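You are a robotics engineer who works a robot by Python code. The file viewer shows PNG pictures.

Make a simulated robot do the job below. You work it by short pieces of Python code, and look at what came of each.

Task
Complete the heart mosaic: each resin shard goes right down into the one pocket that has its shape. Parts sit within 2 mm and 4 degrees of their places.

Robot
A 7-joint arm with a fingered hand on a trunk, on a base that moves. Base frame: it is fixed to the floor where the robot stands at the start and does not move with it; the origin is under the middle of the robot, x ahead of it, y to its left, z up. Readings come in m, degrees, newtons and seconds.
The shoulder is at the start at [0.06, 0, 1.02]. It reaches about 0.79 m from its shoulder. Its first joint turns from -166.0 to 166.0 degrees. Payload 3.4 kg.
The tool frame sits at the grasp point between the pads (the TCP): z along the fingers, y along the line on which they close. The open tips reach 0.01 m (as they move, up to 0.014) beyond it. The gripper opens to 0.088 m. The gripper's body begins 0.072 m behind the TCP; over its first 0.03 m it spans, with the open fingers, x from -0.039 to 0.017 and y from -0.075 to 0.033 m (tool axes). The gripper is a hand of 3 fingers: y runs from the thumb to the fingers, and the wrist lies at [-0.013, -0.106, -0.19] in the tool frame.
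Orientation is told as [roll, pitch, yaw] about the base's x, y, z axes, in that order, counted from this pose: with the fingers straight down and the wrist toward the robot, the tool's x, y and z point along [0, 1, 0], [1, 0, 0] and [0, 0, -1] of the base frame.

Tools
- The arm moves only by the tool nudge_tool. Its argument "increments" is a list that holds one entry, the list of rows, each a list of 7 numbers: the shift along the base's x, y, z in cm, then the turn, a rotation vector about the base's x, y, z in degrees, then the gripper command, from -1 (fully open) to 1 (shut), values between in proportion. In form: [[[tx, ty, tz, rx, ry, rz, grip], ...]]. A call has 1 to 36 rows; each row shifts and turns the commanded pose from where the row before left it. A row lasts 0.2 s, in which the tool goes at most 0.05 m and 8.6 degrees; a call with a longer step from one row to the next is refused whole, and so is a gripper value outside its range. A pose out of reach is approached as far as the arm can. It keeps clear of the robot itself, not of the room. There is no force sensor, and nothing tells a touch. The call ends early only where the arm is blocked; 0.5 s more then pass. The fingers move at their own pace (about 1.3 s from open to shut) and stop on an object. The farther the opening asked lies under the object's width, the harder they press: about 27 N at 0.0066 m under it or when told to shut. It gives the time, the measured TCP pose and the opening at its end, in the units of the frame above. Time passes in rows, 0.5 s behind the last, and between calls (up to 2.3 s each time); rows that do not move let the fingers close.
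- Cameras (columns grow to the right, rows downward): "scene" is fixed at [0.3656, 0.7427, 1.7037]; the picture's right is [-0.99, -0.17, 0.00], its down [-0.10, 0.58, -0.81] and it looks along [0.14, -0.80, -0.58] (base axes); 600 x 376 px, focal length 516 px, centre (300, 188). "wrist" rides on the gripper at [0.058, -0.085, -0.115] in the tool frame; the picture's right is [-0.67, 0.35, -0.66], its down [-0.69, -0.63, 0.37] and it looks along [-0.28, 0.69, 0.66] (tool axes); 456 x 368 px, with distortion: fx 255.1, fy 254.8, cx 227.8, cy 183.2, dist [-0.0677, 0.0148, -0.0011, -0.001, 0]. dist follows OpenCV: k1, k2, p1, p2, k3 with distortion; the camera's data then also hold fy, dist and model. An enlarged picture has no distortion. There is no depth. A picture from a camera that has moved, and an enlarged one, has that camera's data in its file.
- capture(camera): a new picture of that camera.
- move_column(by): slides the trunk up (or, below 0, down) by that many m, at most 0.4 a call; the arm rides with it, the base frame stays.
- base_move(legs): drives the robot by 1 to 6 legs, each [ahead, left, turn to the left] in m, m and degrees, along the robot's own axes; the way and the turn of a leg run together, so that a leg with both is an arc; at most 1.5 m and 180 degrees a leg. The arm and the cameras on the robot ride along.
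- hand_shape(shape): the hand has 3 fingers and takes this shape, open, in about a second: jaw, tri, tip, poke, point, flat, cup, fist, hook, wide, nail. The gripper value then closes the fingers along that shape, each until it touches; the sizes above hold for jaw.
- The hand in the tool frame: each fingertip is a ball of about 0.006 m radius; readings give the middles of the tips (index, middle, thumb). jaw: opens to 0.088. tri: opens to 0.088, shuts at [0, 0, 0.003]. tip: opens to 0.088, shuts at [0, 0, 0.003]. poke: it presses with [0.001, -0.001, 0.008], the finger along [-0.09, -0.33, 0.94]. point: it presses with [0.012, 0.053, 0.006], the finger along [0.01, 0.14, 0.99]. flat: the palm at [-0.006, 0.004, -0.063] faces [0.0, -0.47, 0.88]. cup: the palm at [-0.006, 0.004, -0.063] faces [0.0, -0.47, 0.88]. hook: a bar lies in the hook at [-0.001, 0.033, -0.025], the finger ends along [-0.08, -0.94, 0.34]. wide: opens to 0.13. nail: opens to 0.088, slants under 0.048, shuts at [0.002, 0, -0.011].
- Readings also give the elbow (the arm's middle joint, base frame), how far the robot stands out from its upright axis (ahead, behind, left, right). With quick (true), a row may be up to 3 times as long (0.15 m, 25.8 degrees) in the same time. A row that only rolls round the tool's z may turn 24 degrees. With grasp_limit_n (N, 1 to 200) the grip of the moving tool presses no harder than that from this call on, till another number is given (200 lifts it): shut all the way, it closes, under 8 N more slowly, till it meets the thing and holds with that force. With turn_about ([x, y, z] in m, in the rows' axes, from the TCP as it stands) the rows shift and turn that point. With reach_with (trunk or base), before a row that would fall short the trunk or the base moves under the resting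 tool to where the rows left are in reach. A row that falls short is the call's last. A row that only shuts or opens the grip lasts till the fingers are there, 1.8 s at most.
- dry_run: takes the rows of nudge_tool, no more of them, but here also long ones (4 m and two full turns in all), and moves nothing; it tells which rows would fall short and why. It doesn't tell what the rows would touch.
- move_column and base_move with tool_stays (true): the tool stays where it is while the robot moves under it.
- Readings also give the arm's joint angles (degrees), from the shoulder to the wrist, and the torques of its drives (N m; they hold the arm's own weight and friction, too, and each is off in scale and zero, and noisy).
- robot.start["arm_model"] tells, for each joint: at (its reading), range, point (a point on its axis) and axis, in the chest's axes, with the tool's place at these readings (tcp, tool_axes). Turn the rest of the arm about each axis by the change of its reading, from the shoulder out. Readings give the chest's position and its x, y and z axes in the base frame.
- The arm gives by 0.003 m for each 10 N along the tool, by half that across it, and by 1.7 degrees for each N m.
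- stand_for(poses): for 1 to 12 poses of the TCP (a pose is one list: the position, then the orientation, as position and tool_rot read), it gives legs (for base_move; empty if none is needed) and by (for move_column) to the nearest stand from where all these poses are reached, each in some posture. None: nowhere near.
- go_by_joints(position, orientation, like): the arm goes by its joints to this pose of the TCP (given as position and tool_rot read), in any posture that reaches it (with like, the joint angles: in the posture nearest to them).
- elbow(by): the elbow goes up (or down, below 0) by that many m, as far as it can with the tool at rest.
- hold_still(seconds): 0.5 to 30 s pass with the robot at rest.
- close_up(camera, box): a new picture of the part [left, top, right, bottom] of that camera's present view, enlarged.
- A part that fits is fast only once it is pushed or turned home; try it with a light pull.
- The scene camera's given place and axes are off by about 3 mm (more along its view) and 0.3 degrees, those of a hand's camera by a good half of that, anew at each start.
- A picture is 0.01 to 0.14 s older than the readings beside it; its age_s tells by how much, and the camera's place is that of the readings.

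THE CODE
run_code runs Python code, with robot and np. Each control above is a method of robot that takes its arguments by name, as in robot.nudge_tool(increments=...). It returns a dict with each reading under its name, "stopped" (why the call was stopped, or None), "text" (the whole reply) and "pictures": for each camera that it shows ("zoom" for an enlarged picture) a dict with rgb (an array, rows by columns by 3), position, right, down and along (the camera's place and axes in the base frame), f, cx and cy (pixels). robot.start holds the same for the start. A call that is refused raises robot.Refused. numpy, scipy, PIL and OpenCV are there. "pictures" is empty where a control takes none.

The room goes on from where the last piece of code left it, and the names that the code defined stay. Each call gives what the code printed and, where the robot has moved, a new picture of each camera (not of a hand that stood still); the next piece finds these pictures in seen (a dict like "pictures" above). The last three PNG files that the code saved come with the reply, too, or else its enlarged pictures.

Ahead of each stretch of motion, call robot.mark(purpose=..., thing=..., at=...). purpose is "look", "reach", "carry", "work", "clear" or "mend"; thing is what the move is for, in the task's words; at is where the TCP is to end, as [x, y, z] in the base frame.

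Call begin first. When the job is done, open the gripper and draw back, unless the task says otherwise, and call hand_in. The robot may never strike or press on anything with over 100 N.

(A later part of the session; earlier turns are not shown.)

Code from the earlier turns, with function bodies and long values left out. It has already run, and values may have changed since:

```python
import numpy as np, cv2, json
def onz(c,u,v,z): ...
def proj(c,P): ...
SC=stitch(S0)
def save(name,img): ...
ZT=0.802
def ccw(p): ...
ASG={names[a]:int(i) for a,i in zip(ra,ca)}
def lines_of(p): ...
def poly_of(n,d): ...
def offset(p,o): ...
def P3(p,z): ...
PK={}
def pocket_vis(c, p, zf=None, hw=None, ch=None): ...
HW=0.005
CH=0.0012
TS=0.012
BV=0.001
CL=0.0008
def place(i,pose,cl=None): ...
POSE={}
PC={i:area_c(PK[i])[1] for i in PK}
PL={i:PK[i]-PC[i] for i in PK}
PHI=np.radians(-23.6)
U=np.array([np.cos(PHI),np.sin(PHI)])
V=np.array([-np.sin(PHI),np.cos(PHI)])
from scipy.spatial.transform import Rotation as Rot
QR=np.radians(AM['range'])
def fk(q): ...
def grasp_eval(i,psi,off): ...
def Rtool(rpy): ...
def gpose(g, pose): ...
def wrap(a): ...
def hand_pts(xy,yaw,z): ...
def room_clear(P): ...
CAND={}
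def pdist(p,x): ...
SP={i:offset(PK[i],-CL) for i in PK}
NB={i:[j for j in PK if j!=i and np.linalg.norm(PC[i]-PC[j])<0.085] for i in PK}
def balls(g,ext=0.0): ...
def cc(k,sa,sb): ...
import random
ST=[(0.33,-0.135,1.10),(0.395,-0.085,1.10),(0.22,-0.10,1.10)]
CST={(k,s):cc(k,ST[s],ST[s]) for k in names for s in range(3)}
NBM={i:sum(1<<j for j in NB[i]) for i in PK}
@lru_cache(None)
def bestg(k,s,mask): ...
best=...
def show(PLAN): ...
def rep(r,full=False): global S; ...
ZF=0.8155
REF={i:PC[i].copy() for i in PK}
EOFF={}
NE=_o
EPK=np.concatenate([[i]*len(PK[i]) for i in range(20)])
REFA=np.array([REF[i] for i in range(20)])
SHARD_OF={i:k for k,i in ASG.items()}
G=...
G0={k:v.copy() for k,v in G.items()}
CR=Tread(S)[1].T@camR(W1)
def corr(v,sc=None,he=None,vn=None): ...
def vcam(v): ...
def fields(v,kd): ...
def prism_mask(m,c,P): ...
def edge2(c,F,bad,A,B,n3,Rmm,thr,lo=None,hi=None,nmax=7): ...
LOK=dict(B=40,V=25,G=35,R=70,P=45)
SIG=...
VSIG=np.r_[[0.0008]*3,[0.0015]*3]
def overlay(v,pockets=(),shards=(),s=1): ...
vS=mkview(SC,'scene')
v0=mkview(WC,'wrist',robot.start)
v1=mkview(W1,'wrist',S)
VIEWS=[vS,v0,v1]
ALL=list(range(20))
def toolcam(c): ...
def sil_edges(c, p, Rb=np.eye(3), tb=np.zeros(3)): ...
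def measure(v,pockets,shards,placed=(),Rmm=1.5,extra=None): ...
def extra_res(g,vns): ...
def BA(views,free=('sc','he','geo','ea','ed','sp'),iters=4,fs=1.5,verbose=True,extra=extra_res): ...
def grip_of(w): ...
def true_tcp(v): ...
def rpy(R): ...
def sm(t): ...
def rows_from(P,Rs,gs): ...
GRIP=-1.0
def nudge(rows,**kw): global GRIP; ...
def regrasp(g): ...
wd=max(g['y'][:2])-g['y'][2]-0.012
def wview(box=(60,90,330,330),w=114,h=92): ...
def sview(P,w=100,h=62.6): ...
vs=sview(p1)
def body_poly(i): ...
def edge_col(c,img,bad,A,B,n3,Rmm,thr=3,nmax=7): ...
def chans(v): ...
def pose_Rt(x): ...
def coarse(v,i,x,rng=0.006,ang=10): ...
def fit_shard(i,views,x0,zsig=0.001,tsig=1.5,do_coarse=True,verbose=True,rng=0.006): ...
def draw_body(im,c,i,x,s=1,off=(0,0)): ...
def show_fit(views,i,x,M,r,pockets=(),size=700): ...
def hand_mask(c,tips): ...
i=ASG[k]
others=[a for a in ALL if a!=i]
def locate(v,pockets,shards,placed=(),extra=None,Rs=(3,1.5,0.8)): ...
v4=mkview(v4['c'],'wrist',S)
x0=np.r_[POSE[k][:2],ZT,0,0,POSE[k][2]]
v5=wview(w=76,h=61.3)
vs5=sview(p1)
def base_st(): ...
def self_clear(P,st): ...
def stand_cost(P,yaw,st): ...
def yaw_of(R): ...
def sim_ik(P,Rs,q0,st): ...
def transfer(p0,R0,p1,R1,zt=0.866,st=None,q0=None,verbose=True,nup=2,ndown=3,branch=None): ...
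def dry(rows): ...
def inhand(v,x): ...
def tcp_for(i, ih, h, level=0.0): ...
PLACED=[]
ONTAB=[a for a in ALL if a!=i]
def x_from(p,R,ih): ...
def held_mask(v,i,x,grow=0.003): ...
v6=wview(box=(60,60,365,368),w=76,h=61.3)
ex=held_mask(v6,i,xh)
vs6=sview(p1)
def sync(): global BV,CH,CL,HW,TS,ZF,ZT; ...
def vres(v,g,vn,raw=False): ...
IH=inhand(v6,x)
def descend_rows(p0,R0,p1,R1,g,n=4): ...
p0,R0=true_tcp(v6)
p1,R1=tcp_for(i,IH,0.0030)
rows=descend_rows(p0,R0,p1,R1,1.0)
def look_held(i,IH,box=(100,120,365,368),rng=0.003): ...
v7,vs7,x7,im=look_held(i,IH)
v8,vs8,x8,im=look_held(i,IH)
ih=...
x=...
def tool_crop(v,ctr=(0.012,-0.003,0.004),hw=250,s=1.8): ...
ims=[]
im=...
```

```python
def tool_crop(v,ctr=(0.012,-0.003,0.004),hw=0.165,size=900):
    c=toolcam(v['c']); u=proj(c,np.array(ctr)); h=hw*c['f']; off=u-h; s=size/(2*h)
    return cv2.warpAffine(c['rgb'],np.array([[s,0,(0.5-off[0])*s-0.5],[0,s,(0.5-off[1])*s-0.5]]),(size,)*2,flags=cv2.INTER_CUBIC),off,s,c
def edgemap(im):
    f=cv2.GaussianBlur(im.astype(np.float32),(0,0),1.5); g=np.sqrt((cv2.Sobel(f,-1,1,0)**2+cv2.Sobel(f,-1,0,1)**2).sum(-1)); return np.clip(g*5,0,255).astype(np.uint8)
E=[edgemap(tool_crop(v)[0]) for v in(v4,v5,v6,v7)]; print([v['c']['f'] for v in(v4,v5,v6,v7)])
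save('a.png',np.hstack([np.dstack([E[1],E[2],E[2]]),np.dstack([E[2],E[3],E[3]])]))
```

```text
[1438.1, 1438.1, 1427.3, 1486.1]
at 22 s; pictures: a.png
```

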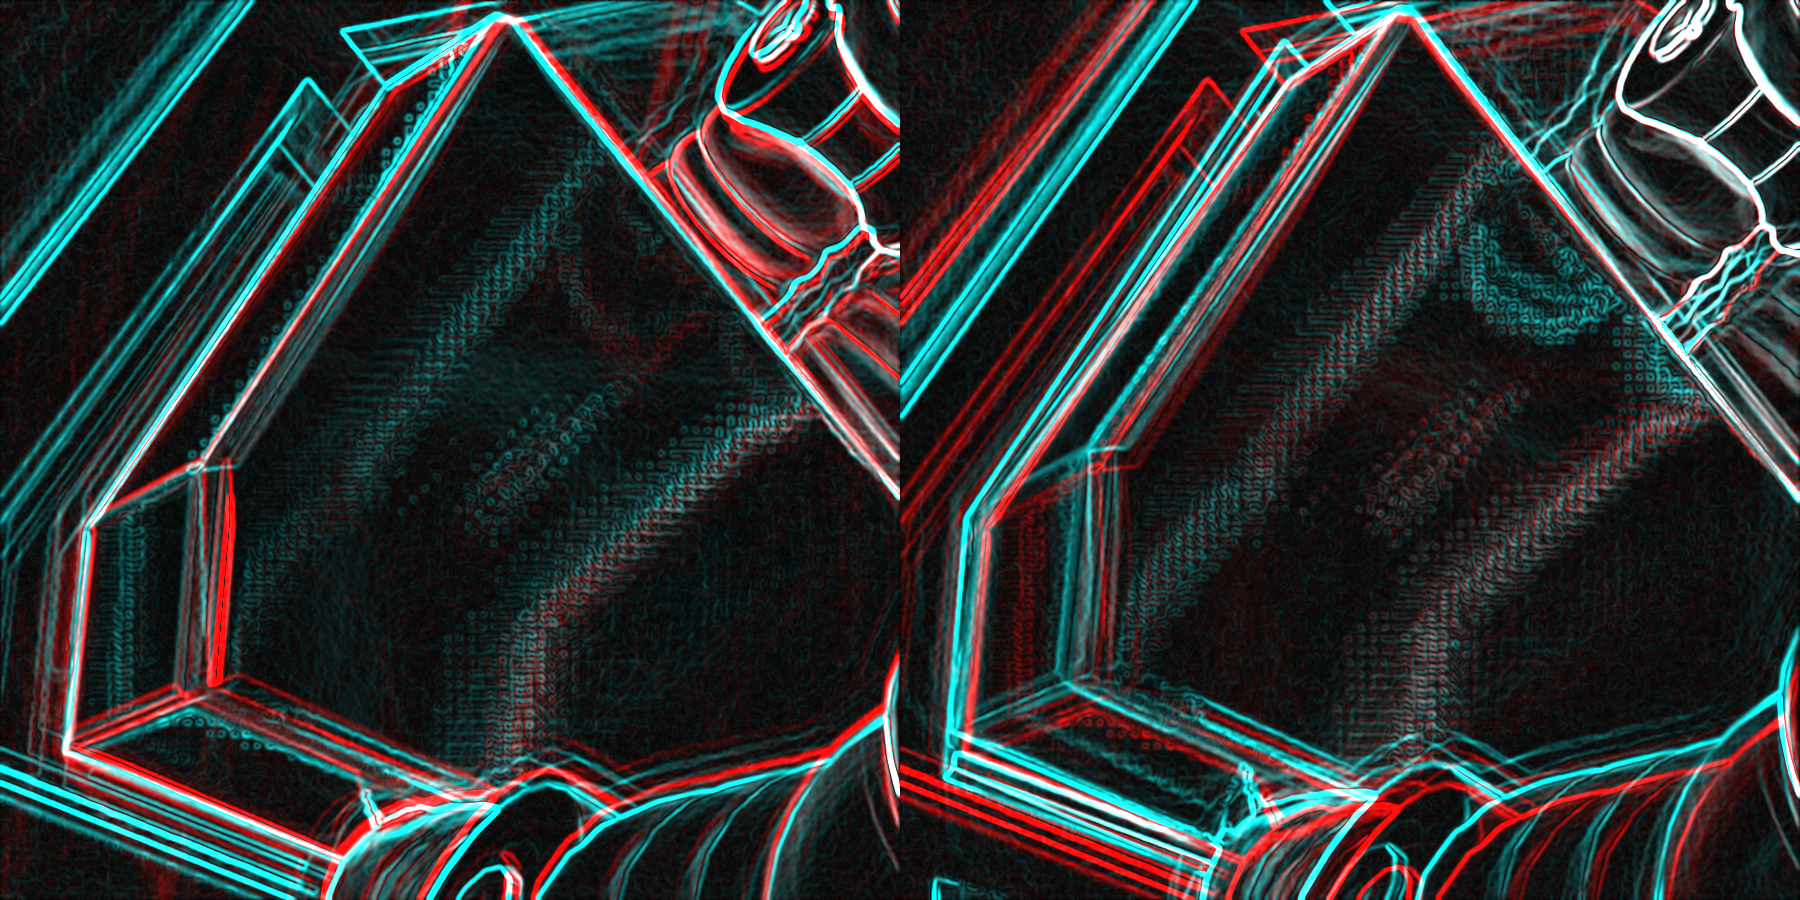

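```python
PLACED=[13]; ONTAB=[a for a in ALL if a not in PLACED]
def build_cands(keys):
    global SP
    SP={i:offset(PK[i],-CL) for i in PK}
    for k in keys:
        i=ASG[k]; L=[]
        for a in range(0,360,3):
            for off in np.arange(-0.012,0.0121,0.001):
                g=grasp_eval(i,np.radians(a),off)
                if g is None or max(map(abs,g['ang']))>30 or min(g['cm'])<0.003: continue
                g['s']=max(map(abs,g['ang']))+abs(g['off']+0.001)*700+max(0,0.0055-min(g['cm']))*3000+abs(g['y'][0]-g['y'][1])*1000
                if g['s']>42: continue
                a_,ya=gpose(g,POSE[k]); b_,yb=gpose(g,np.r_[PC[i],0]); Pa=hand_pts(a_,ya,0.815); Pb=hand_pts(b_,yb,0.832); rc=room_clear(Pa)
                if rc<0.015: continue
                B=np.vstack([balls(g),balls(g,0.004)])+PC[i]; g['blk']=sum(1<<j for j in NB[i] if min(pdist(SP[j],b) for b in B)<0.007)
                L.append((g,ya,yb,Pa,Pb,rc))
        CAND[k]=dict(g=[l[0] for l in L],ya=np.array([l[1] for l in L]),yb=np.array([l[2] for l in L]),Pa=np.array([l[3] for l in L]),Pb=np.array([l[4] for l in L]),s=np.array([l[0]['s']+max(0,0.03-l[5])*300 for l in L]),blk=np.array([l[0]['blk'] for l in L]))
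def replan(o,s0,reps=3,iters=25000):
    global CST
    ks=[k for k in o if k!='|']; CST={(k,s):cc(k,ST[s],ST[s]) for k in ks for s in range(3)}
    if 'P2' in ks: CST['P2',3]=cc('P2',ST[1],ST[2])
    bestg.cache_clear(); m0=sum(1<<i for i in PLACED)
    def ev(o,detail=False):
        m=m0;s=s0;tot=0;out=[]
        for k in o:
            if k=='|':
                if s!=0: return 1e6
                s=1; continue
            ss=s
            if k=='P2':
                if s!=1: return 1e6
                ss=3; s=2
            c,j=bestg(k,ss,m&NBM[ASG[k]]); tot+=c+max(0,c-30)*0.7
            if detail: out.append((k,ss,j,c,bool(CAND[k]['blk'][j]&m)))
            m|=1<<ASG[k]
        return out if detail else tot
    best=(ev(o),o[:]); n=len(o)
    for rep_ in range(reps):
        random.seed(rep_); oo=o[:]; c=ev(oo)
        for it in range(iters):
            T=6*(1-it/iters)+0.2; o2=oo[:]; x=o2.pop(random.randrange(n)); o2.insert(random.randrange(n),x); c2=ev(o2)
            if c2<c or random.random()<np.exp((c-c2)/T): oo,c=o2,c2
            if c<best[0]-1e-6: best=(c,oo[:])
    print('cost',round(best[0])); return best[1],ev(best[1],True)
ORDER=[k for k in best[1] if k!='G2']; build_cands([k for k in ORDER if k!='|']); ST[0]=base_st(); print(ST[0])
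ORDER,PLAN=replan(ORDER,0); show(PLAN)
def simulate(PLAN,p,R,q,s0):
    for k,s,j,c,b in PLAN:
        g=CAND[k]['g'][j]; sa,sb=(ST[1],ST[2]) if s==3 else (ST[s],ST[s])
        xy,yw=gpose(g,POSE[k]); pa,Ra=np.r_[xy,0.815],Rtool([0,0,np.degrees(yw)]); xy,yw=gpose(g,np.r_[PC[ASG[k]],0]); pb,Rb=np.r_[xy,0.832],Rtool([0,0,np.degrees(yw)])
        s1=1 if s==3 else s
        if s1!=s0: sh=(sa[0]-ST[s0][0])*U+(sa[1]-ST[s0][1])*V; p=p+np.r_[sh,0.03]; s0=s1
        print(k,end=''); P,Rs=transfer(p,R,pa,Ra,st=sa,q0=q); q=sim_ik(P,Rs,q,sa)[-1]
        if s==3: pa=pa+np.r_[(sb[0]-sa[0])*U+(sb[1]-sa[1])*V,0.04]; s0=2
        print('  ',end=''); P,Rs=transfer(pa,Ra,pb,Rb,st=sb,q0=q); q=sim_ik(P,Rs,q,sb)[-1]; p,R=pb,Rb
simulate(PLAN,*true_tcp(v8),S['joint angles'],0)
```

```text
(np.float64(0.33013254724539653), np.float64(-0.13218756087191433), np.float64(1.0995))
cost 579
R4 2 stand 0 c 9 s 8 free [2. 2. 3.] w 25 off -7 [ 6. 21.  6.] pick 100 0.39 place 103 0.36
R2 10 stand 0 c 25 s 23 free [16. 16. 19.] w 30 off -1 [12.  8. 11.] pick -31 0.53 place -16 0.28
P3 0 stand 0 c 24 s 15 free [-0. -0. 15.] w 45 off -1 [ 5. 20.  8.] pick -28 0.46 place 138 0.46
B2 5 stand 0 c 35 s 29 free [18. 18. 18.] w 52 off 7 [18. 14.  5.] pick -27 0.51 place 126 0.37
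V1 4 stand 0 c 19 s 17 free [-9. -9. -5.] w 45 off -8 [15.  6. 11.] pick 50 0.41 place 101 0.36
V5 1 stand 0 c 31 s 16 BLK [-4. -4. -5.] w 35 off -7 [4. 4. 8.] pick -96 0.53 place 100 0.35
B1 18 stand 0 c 30 s 13 free [-3. 10. 10.] w 38 off -4 [ 6.  7. 10.] pick -60 0.55 place 138 0.30
B3 12 stand 1 c 27 s 13 free [5. 5. 8.] w 45 off -2 [17.  6.  5.] pick 29 0.55 place 62 0.26
G1 11 stand 1 c 48 s 31 BLK [-16.  28.   6.] w 53 off -3 [5. 5. 8.] pick -83 0.49 place 107 0.30
R1 15 stand 1 c 41 s 22 free [-9. -9.  6.] w 47 off 4 [12.  5.  3.] pick 77 0.56 place 110 0.27
P2 9 stand 3 c 36 s 35 free [-24. -24. -23.] w 33 off -8 [21.  5. 34.] pick 64 0.51 place 94 0.30
B5 8 stand 2 c 10 s 6 free [-3. -3. -3.] w 39 off 3 [ 6.  6. 16.] pick 20 0.28 place -98 0.34
P1 7 stand 2 c 26 s 17 free [-12. -12. -14.] w 28 off -1 [26. 15.  9.] pick 57 0.33 place -137 0.42
B6 16 stand 2 c 30 s 30 free [19. 19. 21.] w 47 off 1 [6. 5. 5.] pick 64 0.42 place -100 0.36
B4 19 stand 2 c 48 s 30 BLK [24. 24. 24.] w 33 off -1 [18. 29.  8.] pick 97 0.47 place -87 0.27
V2 14 stand 2 c 27 s 11 BLK [6. 6. 9.] w 54 off -1 [7. 6. 7.] pick -30 0.44 place -101 0.41
V3 17 stand 2 c 21 s 5 BLK [-0. -0. -5.] w 33 off -1 [22. 17.  7.] pick 24 0.38 place -107 0.37
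R3 3 stand 2 c 23 s 9 BLK [ 5.  5. -6.] w 38 off 1 [9. 6. 5.] pick -40 0.44 place -0 0.31
V4 6 stand 2 c 27 s 13 BLK [ -8.  -8. -11.] w 30 off -1 [17. 13. 13.] pick -34 0.53 place 65 0.35
R4  path lam 0.5 gam 0.65 bulge 0.04 rows 26 room 0.228 self 0.070 d 0.25-0.38 ry -40>100 jm 23 js 14 q [ -36.   45.   15.  108. -141.  -43.   46.]
    path lam 1.0 gam 1.00 bulge 0.04 rows 18 room 0.080 self 0.080 d 0.31-0.38 ry 100>103 jm 22 js 6 q [  22.   38.  -14.  117. -120.  -55.   29.]
R2  path lam 0.0 gam 1.00 bulge 0.00 rows 17 room 0.080 self 0.108 d 0.33-0.52 ry 103>-31 jm 42 js 12 q [-28.  68.   8.  61. -56.  29.  72.]
    path lam 0.0 gam 1.00 bulge 0.04 rows 14 room 0.098 self 0.129 d 0.27-0.52 ry -31>-16 jm 60 js 24 q [-73.  56. -61. 136. -42. -32.  90.]
P3  path lam 0.0 gam 2.20 bulge 0.00 rows 13 room 0.098 self 0.129 d 0.27-0.45 ry -16>-28 jm 66 js 15 q [-46.  54.  -9.  89. -64.  13.  92.]
    path lam 0.0 gam 1.00 bulge 0.00 rows 20 room 0.098 self 0.176 d 0.37-0.46 ry -28>138 jm 22 js 9 q [   5.   54.  -18.   86. -141.  -77.   19.]
B2  path lam 1.0 gam 1.00 bulge 0.00 rows 22 room 0.059 self 0.220 d 0.45-0.51 ry 138>-27 jm -9 js 17 q [ -47.   77.  -52.   67. -120.  -25.  181.]
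    path lam 1.0 gam 1.00 bulge 0.04 rows 20 room 0.059 self 0.143 d 0.36-0.51 ry -27>126 jm -9 js 17 q [   5.   40.  -15.  114. -135.  -62.   20.]
V1  path lam 0.0 gam 1.00 bulge 0.00 rows 18 room 0.021 self 0.137 d 0.36-0.41 ry 126>50 jm 28 js 4 q [ 21.  50. -22. 102. -87. -40.  56.]
    path lam 0.0 gam 1.00 bulge 0.00 rows 15 room 0.021 self 0.128 d 0.36-0.41 ry 50>101 jm 44 js 4 q [   6.   39.  -15.  116. -118.  -55.   31.]
V5  path lam 0.5 gam 1.00 bulge 0.00 rows 26 room 0.101 self 0.130 d 0.35-0.52 ry 101>-96 jm 44 js 10 q [-32.  72. -27.  59. -12.  59. 107.]
    path lam 0.5 gam 1.00 bulge 0.00 rows 25 room 0.101 self 0.110 d 0.34-0.52 ry -96>100 jm 48 js 10 q [  11.   38.  -19.  119. -115.  -55.   28.]
B1  path lam 0.0 gam 0.65 bulge 0.00 rows 24 room 0.058 self 0.108 d 0.33-0.55 ry 100>-60 jm 47 js 13 q [ 10.  75.  -9.  46. -34.  46.  84.]
    path lam 0.0 gam 1.50 bulge 0.00 rows 32 room 0.058 self 0.051 d 0.29-0.55 ry -60>138 jm 26 js 13 q [ -21.   34.  -24.  131. -135.  -59.    5.]
B3  path lam 0.0 gam 1.00 bulge 0.00 rows 15 room 0.028 self 0.051 d 0.29-0.55 ry 138>29 jm 25 js 14 q [ -34.   78.  -28.   45. -110.  -39.  114.]
    path lam 0.0 gam 1.00 bulge 0.00 rows 15 room 0.028 self 0.062 d 0.24-0.55 ry 29>62 jm 53 js 14 q [-17.  30. -27. 142. -75. -45.  24.]
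G1  path lam 0.5 gam 1.00 bulge 0.00 rows 25 room 0.042 self 0.062 d 0.24-0.48 ry 62>-83 jm 70 js 7 q [ -2.  67. -38.  77.  -5.  42.  94.]
    path lam 0.0 gam 0.65 bulge 0.00 rows 29 room 0.042 self 0.068 d 0.29-0.48 ry -83>107 jm 43 js 9 q [  10.   31.  -13.  131. -118.  -50.   20.]
R1  path lam 0.0 gam 1.00 bulge 0.00 rows 14 room 0.033 self 0.069 d 0.29-0.55 ry 107>77 jm 42 js 14 q [   5.   77.  -15.   43. -122.  -63.   77.]
    path lam 0.0 gam 1.00 bulge 0.00 rows 15 room 0.033 self 0.053 d 0.26-0.55 ry 77>110 jm 39 js 13 q [   2.   28.   -9.  139. -120.  -47.   16.]
P2  path lam 0.0 gam 1.00 bulge 0.00 rows 15 room 0.052 self 0.053 d 0.26-0.51 ry 110>64 jm 39 js 10 q [  12.   65.  -18.   68. -110.  -51.   73.]
    path lam 0.0 gam 1.00 bulge 0.00 rows 11 room 0.118 self 0.067 d 0.29-0.51 ry 64>94 jm 52 js 10 q [  12.   32.  -16.  131. -108.  -49.   24.]
B5  path lam 0.0 gam 0.65 bulge 0.04 rows 12 room 0.174 self 0.067 d 0.26-0.30 ry 94>20 jm 53 js 20 q [-26.  32.  -5. 137. -29. -28.  12.]
    path lam 1.0 gam 1.00 bulge 0.00 rows 22 room 0.268 self 0.074 d 0.26-0.33 ry 20>-98 jm 72 js 10 q [-74.  76. -69. 123.  52.  42.  65.]
P1  path lam 1.0 gam 1.00 bulge 0.04 rows 17 room 0.035 self 0.104 d 0.30-0.33 ry -98>57 jm 46 js 26 q [114.  60.  55. 124. -76.   9.  -3.]
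    path lam 0.5 gam 0.45 bulge 0.00 rows 23 room 0.035 self 0.104 d 0.28-0.42 ry 57>-137 jm 33 js 24 q [-53.  90. -77.  99.  55.  81.  99.]
B6  path lam 0.0 gam 1.50 bulge 0.00 rows 34 room 0.237 self 0.119 d 0.30-0.42 ry -137>64 jm 33 js 15 q [ 23.  72.  59. 100. -46.  25. -43.]
    path lam 0.0 gam 1.00 bulge 0.00 rows 26 room 0.244 self 0.119 d 0.29-0.41 ry 64>-100 jm 63 js 12 q [-87.  85. -74. 117.  58.  51.  63.]
B4  path lam 0.0 gam 1.00 bulge 0.00 rows 29 room 0.260 self 0.134 d 0.29-0.47 ry -100>97 jm 56 js 18 q [ 31.  89.  73.  83. -50.  58. -75.]
    path lam 0.5 gam 1.00 bulge 0.00 rows 28 room 0.255 self 0.107 d 0.25-0.47 ry 97>-87 jm 55 js 16 q [-92.  68. -67. 140.  62.  27.  46.]
V2  path lam 0.0 gam 1.00 bulge 0.00 rows 14 room 0.022 self 0.107 d 0.25-0.43 ry -87>-30 jm 70 js 13 q [ -2.  61. -41.  94.  63.   9. -13.]
    path lam 1.0 gam 1.00 bulge 0.00 rows 14 room 0.022 self 0.230 d 0.38-0.43 ry -30>-101 jm 61 js 11 q [-71.  84. -72. 104.  51.  54.  71.]
V3  path lam 0.0 gam 1.50 bulge 0.00 rows 15 room 0.042 self 0.154 d 0.32-0.40 ry -101>24 jm 60 js 29 q [ 69.  46.  25. 112. -17.  -7. -17.]
    path lam 0.0 gam 2.20 bulge 0.00 rows 16 room 0.042 self 0.134 d 0.28-0.37 ry 24>-107 jm 22 js 32 q [-29.  40. -13. 114. 142. -47. -41.]
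R3  path lam 0.0 gam 1.00 bulge 0.00 rows 17 room 0.171 self 0.179 d 0.36-0.44 ry -107>-40 jm 22 js 5 q [-41.  51.  -4.  93. 107. -21. -73.]
    path lam 1.0 gam 1.00 bulge 0.00 rows 16 room 0.171 self 0.148 d 0.30-0.44 ry -40>-0 jm 52 js 17 q [ 25.  32.   7. 129.   8. -18. -10.]
V4  path lam 1.0 gam 1.00 bulge 0.00 rows 12 room 0.153 self 0.148 d 0.30-0.52 ry -0>-34 jm 86 js 13 q [-20.  79. -51.  59.  44.  28.  21.]
    path lam 1.0 gam 1.00 bulge 0.04 rows 16 room 0.152 self 0.132 d 0.34-0.52 ry -34>65 jm 55 js 16 q [  61.   43.   36.  120.   46.   16. -117.]
at 22 s; pictures: none, as the robot has not moved
```

```python
ov=np.array([(403,1022),(665,935),(912,785),(1040,655),(1075,500),(1022,362),(915,290),(785,287),(708,322),(688,243),(600,150),(475,123),(335,180),(250,305),(236,495),(295,770)],float)
uv=proj(SC,np.c_[0.74-ov[:,1]*0.0003,-0.2-ov[:,0]*0.0003,np.full(len(ov),0.822)]); OUT=ccw(onz(vcam(vS),uv[:,0],uv[:,1],ZF+HW)[:,:2]); OREF=OUT.mean(0); n,d=lines_of(OUT-OREF); NO=len(OUT); OO=NE
for D_ in(G,G0): D_['ea']=np.r_[D_['ea'][:NE],np.arctan2(n[:,1],n[:,0])]; D_['ed']=np.r_[D_['ed'][:NE],d]; D_['pp']=np.c_[REFA[:20],np.zeros(20)]
SIG['ea']=np.full(NE+NO,0.04); SIG['ed']=np.full(NE+NO,0.004); SIG['pp']=np.tile([0.0007,0.0007,0.02],(20,1))
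EPK=np.r_[EPK[:NE],[0]*NO].astype(int)
def outline(): return poly_of(np.c_[np.cos(G['ea'][OO:]),np.sin(G['ea'][OO:])],G['ed'][OO:])+OREF
def vres(v,g,vn,raw=False):
    m=v['m']; p,R=corr(v,g['sc'],g['he'],vn); D=m['d']@R.T; D/=np.linalg.norm(D,axis=1,keepdims=True)
    zt,zf,ts,cl,hw,ch,bv,b0,b1=g['geo']; e=m['e']; i=EPK[e]; ty=m['t']; t=(ty==1)|(ty==2); hk=m['hk']; sp=np.where((ty==1)[:,None],g['sp'][i],g['pp'][i])
    a=g['ea'][e]+np.where(t,sp[:,2],0); n=np.c_[np.cos(a),np.sin(a)]; c0=np.where(t[:,None],sp[:,:2],np.where((ty==3)[:,None],OREF,REFA[i]))
    d=g['ed'][e]+np.where(t,-cl-bv,np.where(ty==3,0,np.array([0,0,ch])[hk]))+(n*c0).sum(1)
    z=np.where(t,np.where(ty==1,zt,zf)+np.array([bv,ts-bv,ts-bv])[hk],zf+np.array([0,hw-ch,hw])[hk])
    dn=(D[:,:2]*n).sum(1); s=(z-p[2])/D[:,2]; px=s/v['c']['f']; r=(n@p[:2]+s*dn-d)*np.abs(D[:,2])/np.hypot(dn,D[:,2])-t*bv-np.where(t,b1,np.where(ty==3,-b0,b0))*1e3*px
    gz=(~t)&(hk==0)&(np.abs(dn)<0.15)
    return r*1e3 if raw else r/np.hypot(px*0.45,np.where(gz,0.001,np.where(ty==3,0.00012,0.00007)))
def measure(v,pockets,shards,placed=(),Rmm=1.5,extra=None):
    c=vcam(v); rows=[]; bad=v['bad'].copy()
    if extra is not None: bad|=extra
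    badp=bad.copy()
    for i in placed:
        q=offset(PK[i],0.0003); prism_mask(badp,c,np.vstack([P3(q,ZF+HW),P3(q,ZF+TS+0.001)]))
    for i in pockets:
        p=PK[i]; q,oh=pocket_vis(c,p); n,d=lines_of(p)
        for j in range(len(p)):
            j1=(j+1)%len(p)
            if (q[j1]-q[j])@(p[j1]-p[j])<=0: continue
            e=edge2(c,fields(v,'W'),badp,np.r_[q[j],ZF],np.r_[q[j1],ZF],np.r_[n[j],0],Rmm,8,-25,-45)
            hk=0 if oh[j][1]==0 else (1 if oh[j][0]==0 else 2)
            rows+=[(x,y,EOFF[i]+j,0,hk) for x,y in e]
    p=outline(); n,d=lines_of(p); Fn=-fields(v,'W')
    for j in range(NO):
        hk=0 if n[j]@c['position'][:2]>d[j] else 2; z=ZF+(HW if hk else 0)
        rows+=[(x,y,OO+j,3,hk) for x,y in edge2(c,Fn,badp,np.r_[p[j],z],np.r_[p[(j+1)%NO],z],np.r_[n[j],0],Rmm,8,45,25,nmax=9)]
    for i in shards:
        k=SHARD_OF[i]
        for j,hk,A,B,n3 in sil_edges(c,place(i,POSE[k]),tb=np.array([0,0,ZT])):
            rows+=[(x,y,EOFF[i]+j,1,hk) for x,y in edge2(c,fields(v,k[0]),bad,A,B,n3,Rmm,8,LOK[k[0]])]
    for i in placed:
        k=SHARD_OF[i]
        for j,hk,A,B,n3 in sil_edges(c,place(i,G['pp'][i]),tb=np.array([0,0,ZF])):
            if hk: rows+=[(x,y,EOFF[i]+j,2,hk) for x,y in edge2(c,fields(v,k[0]),bad,A,B,n3,max(Rmm,1.2),8,LOK[k[0]])]
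    m=np.array(rows).reshape(-1,5)
    v['m']=dict(uv=m[:,:2],d=np.c_[(m[:,0]-c['cx'])/c['f'],(m[:,1]-c['cy'])/c['f'],np.ones(len(m))],e=m[:,2].astype(int),t=m[:,3].astype(int),hk=m[:,4].astype(int))
    return len(m)
def BA(views,free=('sc','he','geo','ea','ed','sp','pp'),iters=4,fs=1.5,verbose=True,extra=extra_res):
    wv=[v for v in views if v['kind']=='wrist']; sz=[G[k].size for k in free]; ng=sum(sz); N=ng+6*len(wv)
    sig=np.concatenate([SIG[k].ravel() for k in free]+[v.get('sig',VSIG) for v in wv]); x0=np.concatenate([G0[k].ravel() for k in free]+[v.get('vn0',np.zeros(6)) for v in wv])
    x=np.concatenate([G[k].ravel() for k in free]+[v['vn'] for v in wv]); vo={id(w):ng+6*a for a,w in enumerate(wv)}
    def un(x):
        g=dict(G); o=0
        for k,s in zip(free,sz): g[k]=x[o:o+s].reshape(G[k].shape); o+=s
        return g
    offs=dict(zip(free,np.r_[0,np.cumsum(sz)].astype(int))); h=1e-6
    for it in range(iters):
        H=np.diag(1/sig**2); b=-(x-x0)/sig**2; g=un(x)
        for v in views:
            if len(v['m']['e'])==0: continue
            o=vo.get(id(v)); vn=x[o:o+6] if o is not None else v['vn']
            r=vres(v,g,vn); J=np.zeros((len(r),N)); ar=np.arange(len(r)); e=v['m']['e']
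            for k in free:
                if k in('ea','ed'): g2=dict(g); g2[k]=g[k]+h; J[ar,offs[k]+e]=(vres(v,g2,vn)-r)/h
                elif k in('sp','pp'):
                    for a in range(3): g2=dict(g); g2[k]=g[k]+h*np.eye(3)[a]; J[ar,offs[k]+EPK[e]*3+a]=(vres(v,g2,vn)-r)/h
                else:
                    for a in range(len(g[k])): g2=dict(g); g2[k]=g[k]+h*np.eye(len(g[k]))[a]; J[:,offs[k]+a]=(vres(v,g2,vn)-r)/h
            if o is not None:
                for a in range(6): J[:,o+a]=(vres(v,g,vn+h*np.eye(6)[a])-r)/h
            w=0.4/(1+(r/fs)**2); H+=J.T@(J*w[:,None]); b-=J.T@(w*r)
        if extra is not None and 'he' in free and id(v1) in vo:
            fx=lambda x: extra(un(x),{i_:x[o:o+6] for i_,o in vo.items()}); r=fx(x); J=np.zeros((len(r),N))
            for a in list(range(12))+list(range(vo[id(v1)],vo[id(v1)]+6)): x2=x.copy(); x2[a]+=h; J[:,a]=(fx(x2)-r)/h
            H+=J.T@J; b-=J.T@r
        x=x+np.linalg.solve(H,b)
    G.update({k:un(x)[k].copy() for k in free}); sd=np.sqrt(np.diag(np.linalg.inv(H)))
    for a,v in enumerate(wv): v['vn']=x[ng+6*a:ng+6*a+6].copy(); v['sd']=sd[ng+6*a:ng+6*a+6]
    sync()
    if verbose:
        print('sc',(G['sc'][:3]*1e3).round(2),np.degrees(G['sc'][3:]).round(2),'he',(CR@G['he'][:3]*1e3).round(2),np.degrees(G['he'][3:]).round(2),'geo',' '.join('%.2f'%a for a in G['geo']*1e3))
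        print('  med',' '.join('%.3f'%np.median(np.abs(vres(v,G,v['vn'],True))) for v in views if len(v['m']['e'])))
for Rmm in(2.5,1.5,1.0):
    measure(vS,ALL,ALL,Rmm=max(Rmm,1.2)); measure(v0,ALL,ALL,Rmm=Rmm); measure(v6,ALL,ONTAB,Rmm=Rmm,extra=ex); BA(VIEWS,fs=max(1.5,2*Rmm-1),verbose=Rmm==1)
def arm_clear(Q,st):
    c=1
    for q in Q[::2].tolist()+[Q[-1].tolist()]:
        pts=fk(np.radians(q))[2]; E=pts[3]+[st[0],st[1],st[2]]; W=pts[5]+[st[0],st[1],st[2]]
        for P,r in((E,0.07),((E+W)/2,0.055)):
            sg=np.hypot(max(0,-((P[0]-0.889)*0.868-(P[2]-0.806)*0.496)),max(0,0.295-P[1]))
            c=min(c,P[1]-r+0.473,P[2]-r-0.86,sg-r,np.hypot(P[0]-st[0]+0.065,P[1]-st[1]-0.16)-r-0.03)
    return c
def transfer(p0,R0,p1,R1,zt=0.866,st=None,q0=None,verbose=True,nup=2,ndown=3,ntry=16):
    st=st or base_st(); sh=(st[0]+0.061)*U+st[1]*V; y0,y1=yaw_of(R0),yaw_of(R1)
    wv=lambda y: np.array([-0.106*np.cos(y)+0.013*np.sin(y),-0.106*np.sin(y)-0.013*np.cos(y)])
    az=lambda p,y: np.arctan2(*(p[:2]+wv(y)-sh)[::-1])
    a0=PHI+wrap(az(p0,y0)-PHI); a1=PHI+wrap(az(p1,y1)-PHI); y0=a0+wrap(y0-a0); y1=a1+wrap(y1-a1)
    t0=Rot.from_matrix(R0@Rtool([0,0,np.degrees(y0)]).T).as_rotvec(); t1=Rot.from_matrix(R1@Rtool([0,0,np.degrees(y1)]).T).as_rotvec()
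    cands=[]
    for lam in (0,0.5,1):
      for gam in (1,0.65,1.5,0.45,2.2):
        for bulge in (0,-0.04,0.04,-0.09,0.09,-0.14):
            s=np.linspace(0,1,41); sy=s/(s+gam*(1-s)); Y=y0+(y1-y0)*sy; A=p0[:2]+lam*wv(y0); B=p1[:2]+lam*wv(y1)
            C=A+np.outer(s,B-A); rad=(C-sh)/np.linalg.norm(C-sh,axis=1,keepdims=True); C=C+rad*bulge*np.sin(np.pi*s)[:,None]
            XY=C-lam*np.array([wv(y) for y in Y]); HP=np.array([hand_pts(a,y,zt) for a,y in zip(XY,Y)])
            rc=np.array([room_clear(h) for h in HP]); cl=self_clear(HP,st); W=HP[:,0]-[st[0]+0.061,st[1],st[2]]; d=np.linalg.norm(W,axis=1); dh=np.hypot(W[:,0],W[:,1])
            ry=np.degrees(Y-PHI-np.arctan2(W[:,1],W[:,0]))
            c=np.linalg.norm(np.diff(XY,axis=0),axis=1).sum()*10+max(0,min(0.04,rc[0],rc[-1])-rc.min())*300+max(0,min(0.06,cl[0],cl[-1])-cl.min())*200+max(0,d.max()-max(0.53,d[0],d[-1]))*300+max(0,min(0.28,dh[0],dh[-1])-dh.min())*150+abs(np.log(gam))*0.3+abs(bulge)*4
            c+=max(0,np.abs(ry).max()-max(130,abs(ry[0]),abs(ry[-1])))*0.2
            cands.append((c,lam,gam,bulge,XY,Y,rc.min(),cl.min(),dh.min(),d.max(),ry))
    cands.sort(key=lambda t:t[0]); best=None
    for a_,(c,lam,gam,bulge,XY,Y,rc,cl,dmin,dmax,ry) in enumerate(cands[:60]):
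        if best is not None and (c>best[0] or (a_>=ntry and best[4])): break
        seg=np.maximum(np.linalg.norm(np.diff(XY,axis=0),axis=1)/0.042,np.abs(np.degrees(np.diff(Y)))/8.3); L=np.r_[0,np.cumsum(seg)]; ramp=2.0
        nh=max(4,int(np.ceil(L[-1]+ramp))); v_=np.minimum(1,np.minimum(np.arange(nh)+0.5,nh-np.arange(nh)-0.5)/ramp); sl=np.r_[0,np.cumsum(v_)]/v_.sum()*L[-1]
        nu=nup if p0[2]<zt-0.012 else 0; nd=ndown-1 if p1[2]<zt-0.012 else 0
        sl=np.r_[[0]*nu,sl,[L[-1]]*nd]; n=len(sl)-1; tt=np.arange(n+1)
        Z=p0[2]+(zt-p0[2])*sm(tt/(nup+2.0))+(p1[2]-zt)*sm((tt-(n-ndown-2.0))/(ndown+2.0))
        P=np.c_[np.interp(sl,L,XY[:,0]),np.interp(sl,L,XY[:,1]),Z]; YY=np.interp(sl,L,Y); fr=sl/max(L[-1],1e-9)
        Rs=[Rot.from_rotvec(t0*(1-f)+t1*f).as_matrix()@Rtool([0,0,np.degrees(y)]) for f,y in zip(fr,YY)]
        Q=sim_ik(P,Rs,q0 if q0 is not None else S['joint angles'],st); mg=np.minimum(Q-np.degrees(QR[:,0]),np.degrees(QR[:,1])-Q)[:,[0,1,2,4,5,6]].min(); sp=np.abs(np.diff(Q,axis=0)).max(); ac=arm_clear(Q,st)
        c2=c+max(0,18-mg)*0.3+max(0,sp-14)*0.08+max(0,abs(Q[-1,2])-30)*0.03+max(0,0.05-ac)*200+(5 if n>36 else 0)
        if best is None or c2<best[0]: best=(c2,P,Rs,'lam %.1f gam %.2f bulge %.2f rows %d room %.3f self %.3f arm %.3f d %.2f-%.2f ry %.0f>%.0f jm %.0f js %.0f q %s'%(lam,gam,bulge,n,rc,cl,ac,dmin,dmax,ry[0],ry[-1],mg,sp,Q[-1].round()),mg>6 and ac>0.03 and rc>0.012 and cl>0.03 and n<=36)
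    if verbose: print('  path',best[3])
    global PATH_OK; PATH_OK=best[4]
    return best[1],best[2]
COL=dict(B='blue',G='green',V='purple',R='red',P='pink')
def free_mem(*vs):
    for v in vs: v.pop('F',None); v.pop('ch',None)
def last_off():
    return np.mean([v['vn'] for v in VIEWS[-5:] if v['kind']=='wrist'],0)
def open_pockets(): return [a for a in ALL if a not in PLACED]
def pick_target(k,g,z):
    g=regrasp(g); xy,yaw=gpose(g,POSE[k]); return np.r_[xy+0.002*np.array([np.cos(yaw),np.sin(yaw)]),z],Rtool([0,0,np.degrees(yaw)]),max(g['y'][:2])-g['y'][2]-0.012
def reach(step,p0,R0,go=True):
    global CUR
    k,s,j,c,blk=step; g=CAND[k]['g'][j]; CUR=dict(k=k,i=ASG[k],g=g,blk=blk,name=COL[k[0]]+' shard'); p1,R1,wd=pick_target(k,g,ZT+TS+0.019); CUR['wd']=wd
    P,Rs=transfer(p0,R0,p1,R1); rows=rows_from(P,Rs,[GRIP]*3+[grip_of(wd+0.017)]*len(P))
    assert dry(rows) and PATH_OK
    if not go: return
    robot.mark(purpose='reach',thing=CUR['name'],at=[float(p1[0]),float(p1[1]),0.814]); nudge(rows); assert S['stopped'] is None
    return look_pick(p1)
def look_pick(p1):
    v=wview(box=(20,20,365,368),w=114,h=92); i=CUR['i']; v['vn']=last_off().copy()
    locate(v,open_pockets(),ONTAB,PLACED); VIEWS.append(v); BA(VIEWS,iters=2,verbose=False); measure(v,open_pockets(),ONTAB,PLACED,0.8); BA(VIEWS,iters=2)
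    p,R=true_tcp(v); print('  at',((p-p1)*1e3).round(2),'own pts',int(((v['m']['t']==1)&(EPK[v['m']['e']]==i)).sum()),'sd',(v['sd'][:3]*1e3).round(2)); CUR['v']=v
    im=overlay(v,open_pockets(),ONTAB,s=0.7); free_mem(v); return im
im=reach(PLAN[0],*true_tcp(v8)); save('a.png',im)
```

```text
sc [-3.11 -2.47  3.43] [-0.12  0.04  0.11] he [-1.95 -0.24 -1.42] [-0.02 -0.    0.25] geo 801.13 814.90 13.44 0.88 5.23 1.20 0.96 0.45 -0.18
  med 0.054 0.072 0.028 0.033 0.019 0.027
  path lam 0.5 gam 0.65 bulge 0.04 rows 26 room 0.228 self 0.069 arm 0.094 d 0.25-0.38 ry -40>100 jm 23 js 14 q [ -36.   42.   15.  109. -141.  -45.   48.]
  dry: every row is in reach
t 27.7 pos [0.5773, -0.0311, 0.8347] rot [0.3, 0.3, 125.1] w 0.0417 stop None q [-38.3, 41.9, 12.7, 108.7, -139.3, -45.3, 47.1] ch [0.2508, -0.2545, 1.1009]
  view n 10 med 0.039 p90 0.055 [-0.65  0.38 -0.44] [-0.    0.02  0.01]
sc [-3.46 -2.55  3.73] [-0.13  0.05  0.12] he [-1.95 -0.14 -1.35] [-0.03  0.    0.26] geo 801.18 814.96 13.45 0.87 5.24 1.20 0.97 0.46 -0.19
  med 0.054 0.072 0.026 0.033 0.019 0.027 0.028
  at [ 0.86  2.44 -0.34] own pts 10 sd [0.66 0.65 0.58]
at 28 s; pictures: scene, wrist, a.png
```

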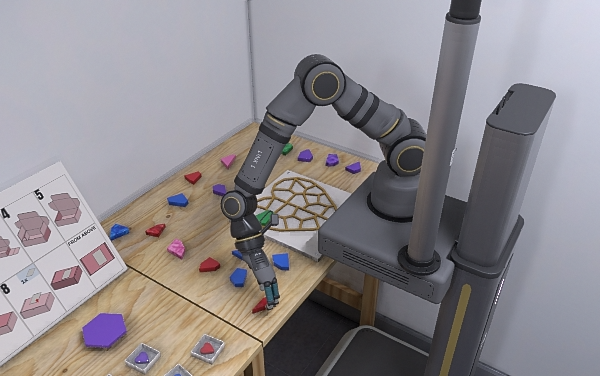

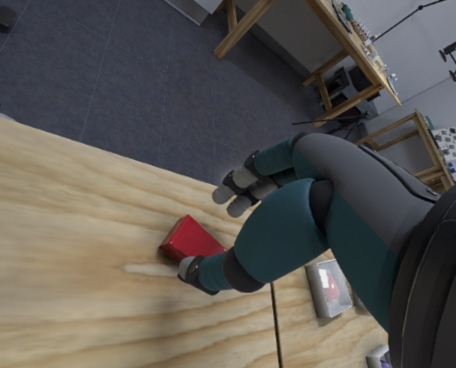

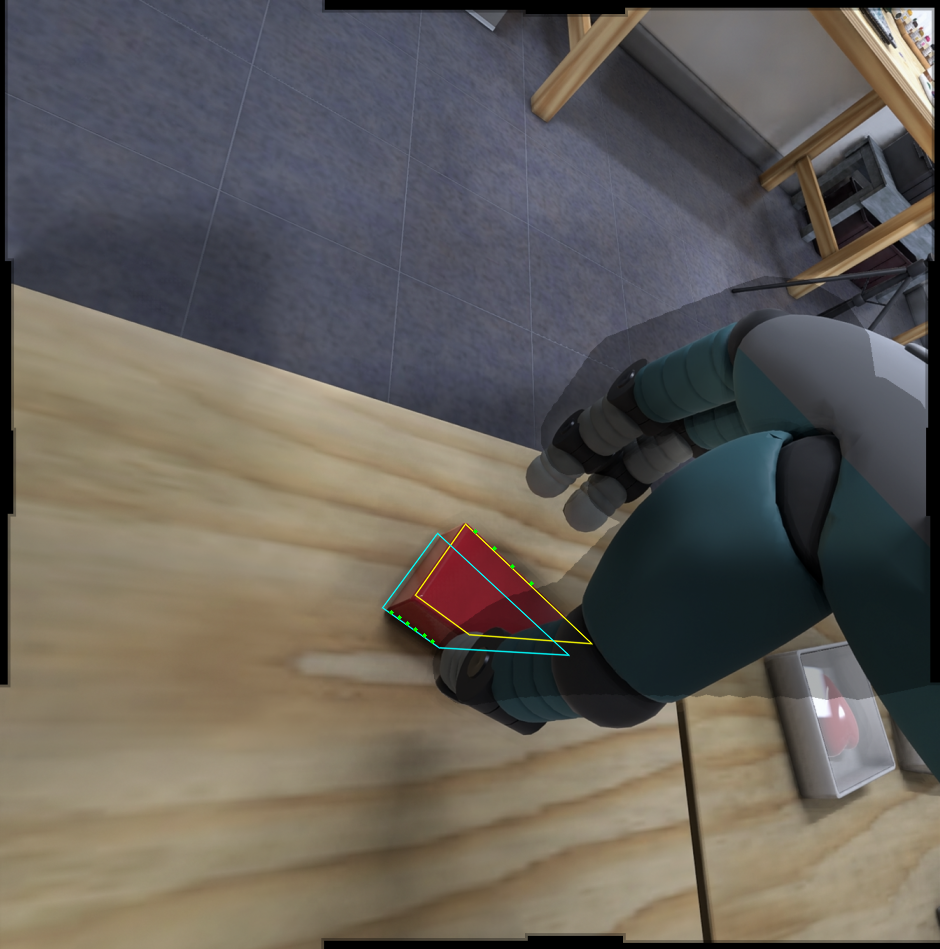

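```python
def grasp(hc=None,force=3):
    k,i,v=CUR['k'],CUR['i'],CUR['v']; hc=hc or (0.0108 if CUR['blk'] else 0.0100)
    x,sd,M,r=fit_shard(i,[v],np.r_[POSE[k][:2],ZT,0,0,POSE[k][2]],zsig=max(0.0001,v['sd'][2]),tsig=0.06,do_coarse=False)
    g=regrasp(CUR['g']); xy,yaw=gpose(g,x[[0,1,5]]); p1=np.r_[xy+0.002*np.array([np.cos(yaw),np.sin(yaw)]),x[2]+hc+0.003]; R1=Rtool([0,0,np.degrees(yaw)]); p0,R0=true_tcp(v)
    assert np.linalg.norm((p1-p0)[:2])<0.006
    robot.mark(purpose='reach',thing=CUR['name'],at=[float(a) for a in p1])
    nudge(descend_rows(p0,R0,p1,R1,GRIP,4)+[[0,0,0,0,0,0,GRIP],[0,0,0,0,0,0,1.0]],grasp_limit_n=force); print('  tips',S['fingertips'],'wd %.4f'%CUR['wd'])
    ONTAB.remove(i); w=wview(box=(20,60,330,330),w=76,h=61.3); w['vn']=v['vn'].copy(); pw,Rw=true_tcp(w)
    w['vn0']=w['vn'].copy(); w['vn0'][:3]+=(p1-pw)*0.6; w['vn']=w['vn0'].copy(); w['sig']=np.r_[[0.0006]*3,[0.0012]*3]
    ex=held_mask(w,i,x,0.006); n_=measure(w,open_pockets(),ONTAB,PLACED,2,ex); w['sd']=w['sig']
    if n_>5: locate(w,open_pockets(),ONTAB,PLACED,ex,Rs=(2,0.8))
    x0=x.copy(); x0[2]=ZT; ws=sview(x[:3]); x,sd,M,r=fit_shard(i,[w],x0,zsig=max(0.0002,w['sd'][2]),tsig=0.3)
    CUR['ih']=inhand(w,x); CUR['w']=w; print('  tcp err',((true_tcp(w)[0]-p1)*1e3).round(2),'in hand',(CUR['ih'][0]*1e3).round(2))
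    CUR['ok']=np.median(np.abs(r))<0.2 and len(r)>=10 and abs(np.degrees(x[5]-x0[5]))<9
    return show_fit([w,ws],i,x,M,r,size=600)
def carry(p0=None,R0=None):
    i=CUR['i']
    if p0 is None: p0,R0=true_tcp(CUR['w'])
    p1,R1=tcp_for(i,CUR['ih'],0.0145 if CUR['blk'] else 0.012); P,Rs=transfer(p0,R0,p1,R1); rows=rows_from(P,Rs,[1.0]*len(P))
    assert dry(rows) and PATH_OK
    robot.mark(purpose='carry',thing=CUR['name'],at=[float(a) for a in p1]); nudge(rows); assert S['stopped'] is None
    return look_hover(p1)
def look_hover(p1=None,add=True):
    i=CUR['i']; v=wview(box=(40,40,365,368),w=76,h=61.3); v['vn']=last_off().copy(); ex=held_mask(v,i,x_from(*true_tcp(v),CUR['ih']))
    locate(v,open_pockets(),ONTAB,PLACED,extra=ex)
    if add: VIEWS.append(v); BA(VIEWS,iters=2)
    xh=x_from(*true_tcp(v),CUR['ih']); vs=sview(xh[:3]); vs['bad']|=scene_hand_mask(vs,*true_tcp(v),xh)
    x,sd,M,r=fit_shard(i,[v,vs],xh,zsig=0.0005,tsig=0.5,rng=0.003); CUR['ih']=inhand(v,x); CUR['h']=v; CUR['x']=x; CUR['hs']=vs
    print('  view sd',(v['sd'][:3]*1e3).round(2),'shard rel pocket',((x[:3]-np.r_[PC[i],ZF])*1e3).round(2),np.degrees(wrap(x[3:])).round(2),'in hand',(CUR['ih'][0]*1e3).round(2))
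    CUR['ok']=np.median(np.abs(r))<0.2 and len(r)>=12 and sd[:2].max()<0.0005
    return show_fit([v,vs],i,x,M,r,[i],size=800)
def scene_hand_mask(vs,p,R,x):
    c=vcam(vs); m=np.zeros_like(vs['bad']); tips=np.array(S['fingertips']); D0=np.linalg.norm(x[:3]-c['position'])
    ch=[[(tips[0],0.007),(tips[0]+[0.003,0.007,-0.012],0.008),([0.012,tips[0][1]*0.5+0.024,-0.03],0.010),([0.01,0.012,-0.07],0.010)],
        [(tips[1],0.007),(tips[1]+[-0.003,0.007,-0.012],0.008),([-0.015,tips[1][1]*0.5+0.024,-0.03],0.010),([-0.012,0.012,-0.07],0.010)],
        [(tips[2],0.0075),([0.0005,tips[2][1]*0.95-0.001,-0.012],0.0092),([0.001,tips[2][1]*0.65-0.011,-0.034],0.0095),([0.002,tips[2][1]*0.4-0.016,-0.052],0.0135),([0.003,-0.026,-0.08],0.014)],
        [([0,0,-0.08],0.022),([-0.013,-0.055,-0.12],0.035),([-0.013,-0.106,-0.19],0.045)],[([0.06,-0.092,-0.122],0.017),([0.06,-0.092,-0.122],0.017)]]
    for L in ch:
        for (a,ra),(b,rb) in zip(L[:-1],L[1:]):
            for t in np.linspace(0,1,8):
                P=p+R@(np.array(a)*(1-t)+np.array(b)*t); r=ra*(1-t)+rb*t; D=np.linalg.norm(P-c['position'])
                if D<D0-0.004: u=proj(c,P); cv2.circle(m,(int(u[0]),int(u[1])),int(r*c['f']/D*1.05),1,-1)
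    return m
a=grasp(); save('a.png',a)
if CUR['ok']: save('b.png',carry())
```

```text
shard fit n [19] med 0.01 out 0 d [ 0.71  0.72 -0.28] tilt [-0. -0.] dyaw -0.03 sd [0.16 0.3  0.39] [0.06 0.06 0.41]
t 30.5 pos [0.577, -0.033, 0.8125] rot [0.0, 0.0, 125.7] w 0.0201 stop None q [-37.8, 45.5, 12.7, 107.5, -138.8, -43.9, 44.3] ch [0.2508, -0.2545, 1.1009]
  tips [[0.0043, 0.0135, 0.0045], [-0.0089, 0.0139, 0.0033], [-0.0003, -0.0188, 0.0029]] wd 0.0247
  shard fit n [13] med 0.03 out 0 d [ 0.68 -0.14  0.1 ] tilt [ 0.02 -0.  ] dyaw 2.81 sd [0.19 0.43 0.45] [0.3  0.3  0.63]
  tcp err [ 0.05 -0.08 -0.55] in hand [-7.48 -2.84 12.06]
  path lam 1.0 gam 1.00 bulge 0.04 rows 18 room 0.084 self 0.077 arm 0.153 d 0.31-0.38 ry 99>101 jm 25 js 5 q [  19.   37.  -17.  119. -117.  -55.   30.]
  dry: every row is in reach
t 34.7 pos [0.5567, -0.4936, 0.8388] rot [-0.1, 0.2, 42.0] w 0.0199 stop None q [18.1, 36.9, -17.8, 118.6, -116.7, -55.0, 29.7] ch [0.2493, -0.2546, 1.1005]
  view n 421 med 0.078 p90 0.333 [-1.11  0.5   0.4 ] [-0.03  0.04 -0.03]
sc [-3.54 -2.25  3.84] [-0.11  0.04  0.1 ] he [-1.92 -0.16 -1.42] [-0.04 -0.01  0.24] geo 801.08 814.89 13.57 0.89 5.17 1.04 1.09 0.46 -0.19
  med 0.058 0.075 0.034 0.039 0.022 0.033 0.029 0.032
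  shard fit n [14, 13] med 0.05 out 1 d [-0.95 -0.17 -0.04] tilt [-0.65 -0.41] dyaw -3.06 sd [0.12 0.09 0.11] [0.42 0.41 0.45]
  view sd [0.37 0.37 0.36] shard rel pocket [-2.34 -1.62 12.75] [-0.65 -0.41 -3.26] in hand [-6.98 -3.66 12.1 ]
at 35 s; pictures: scene, wrist, a.png, b.png
```

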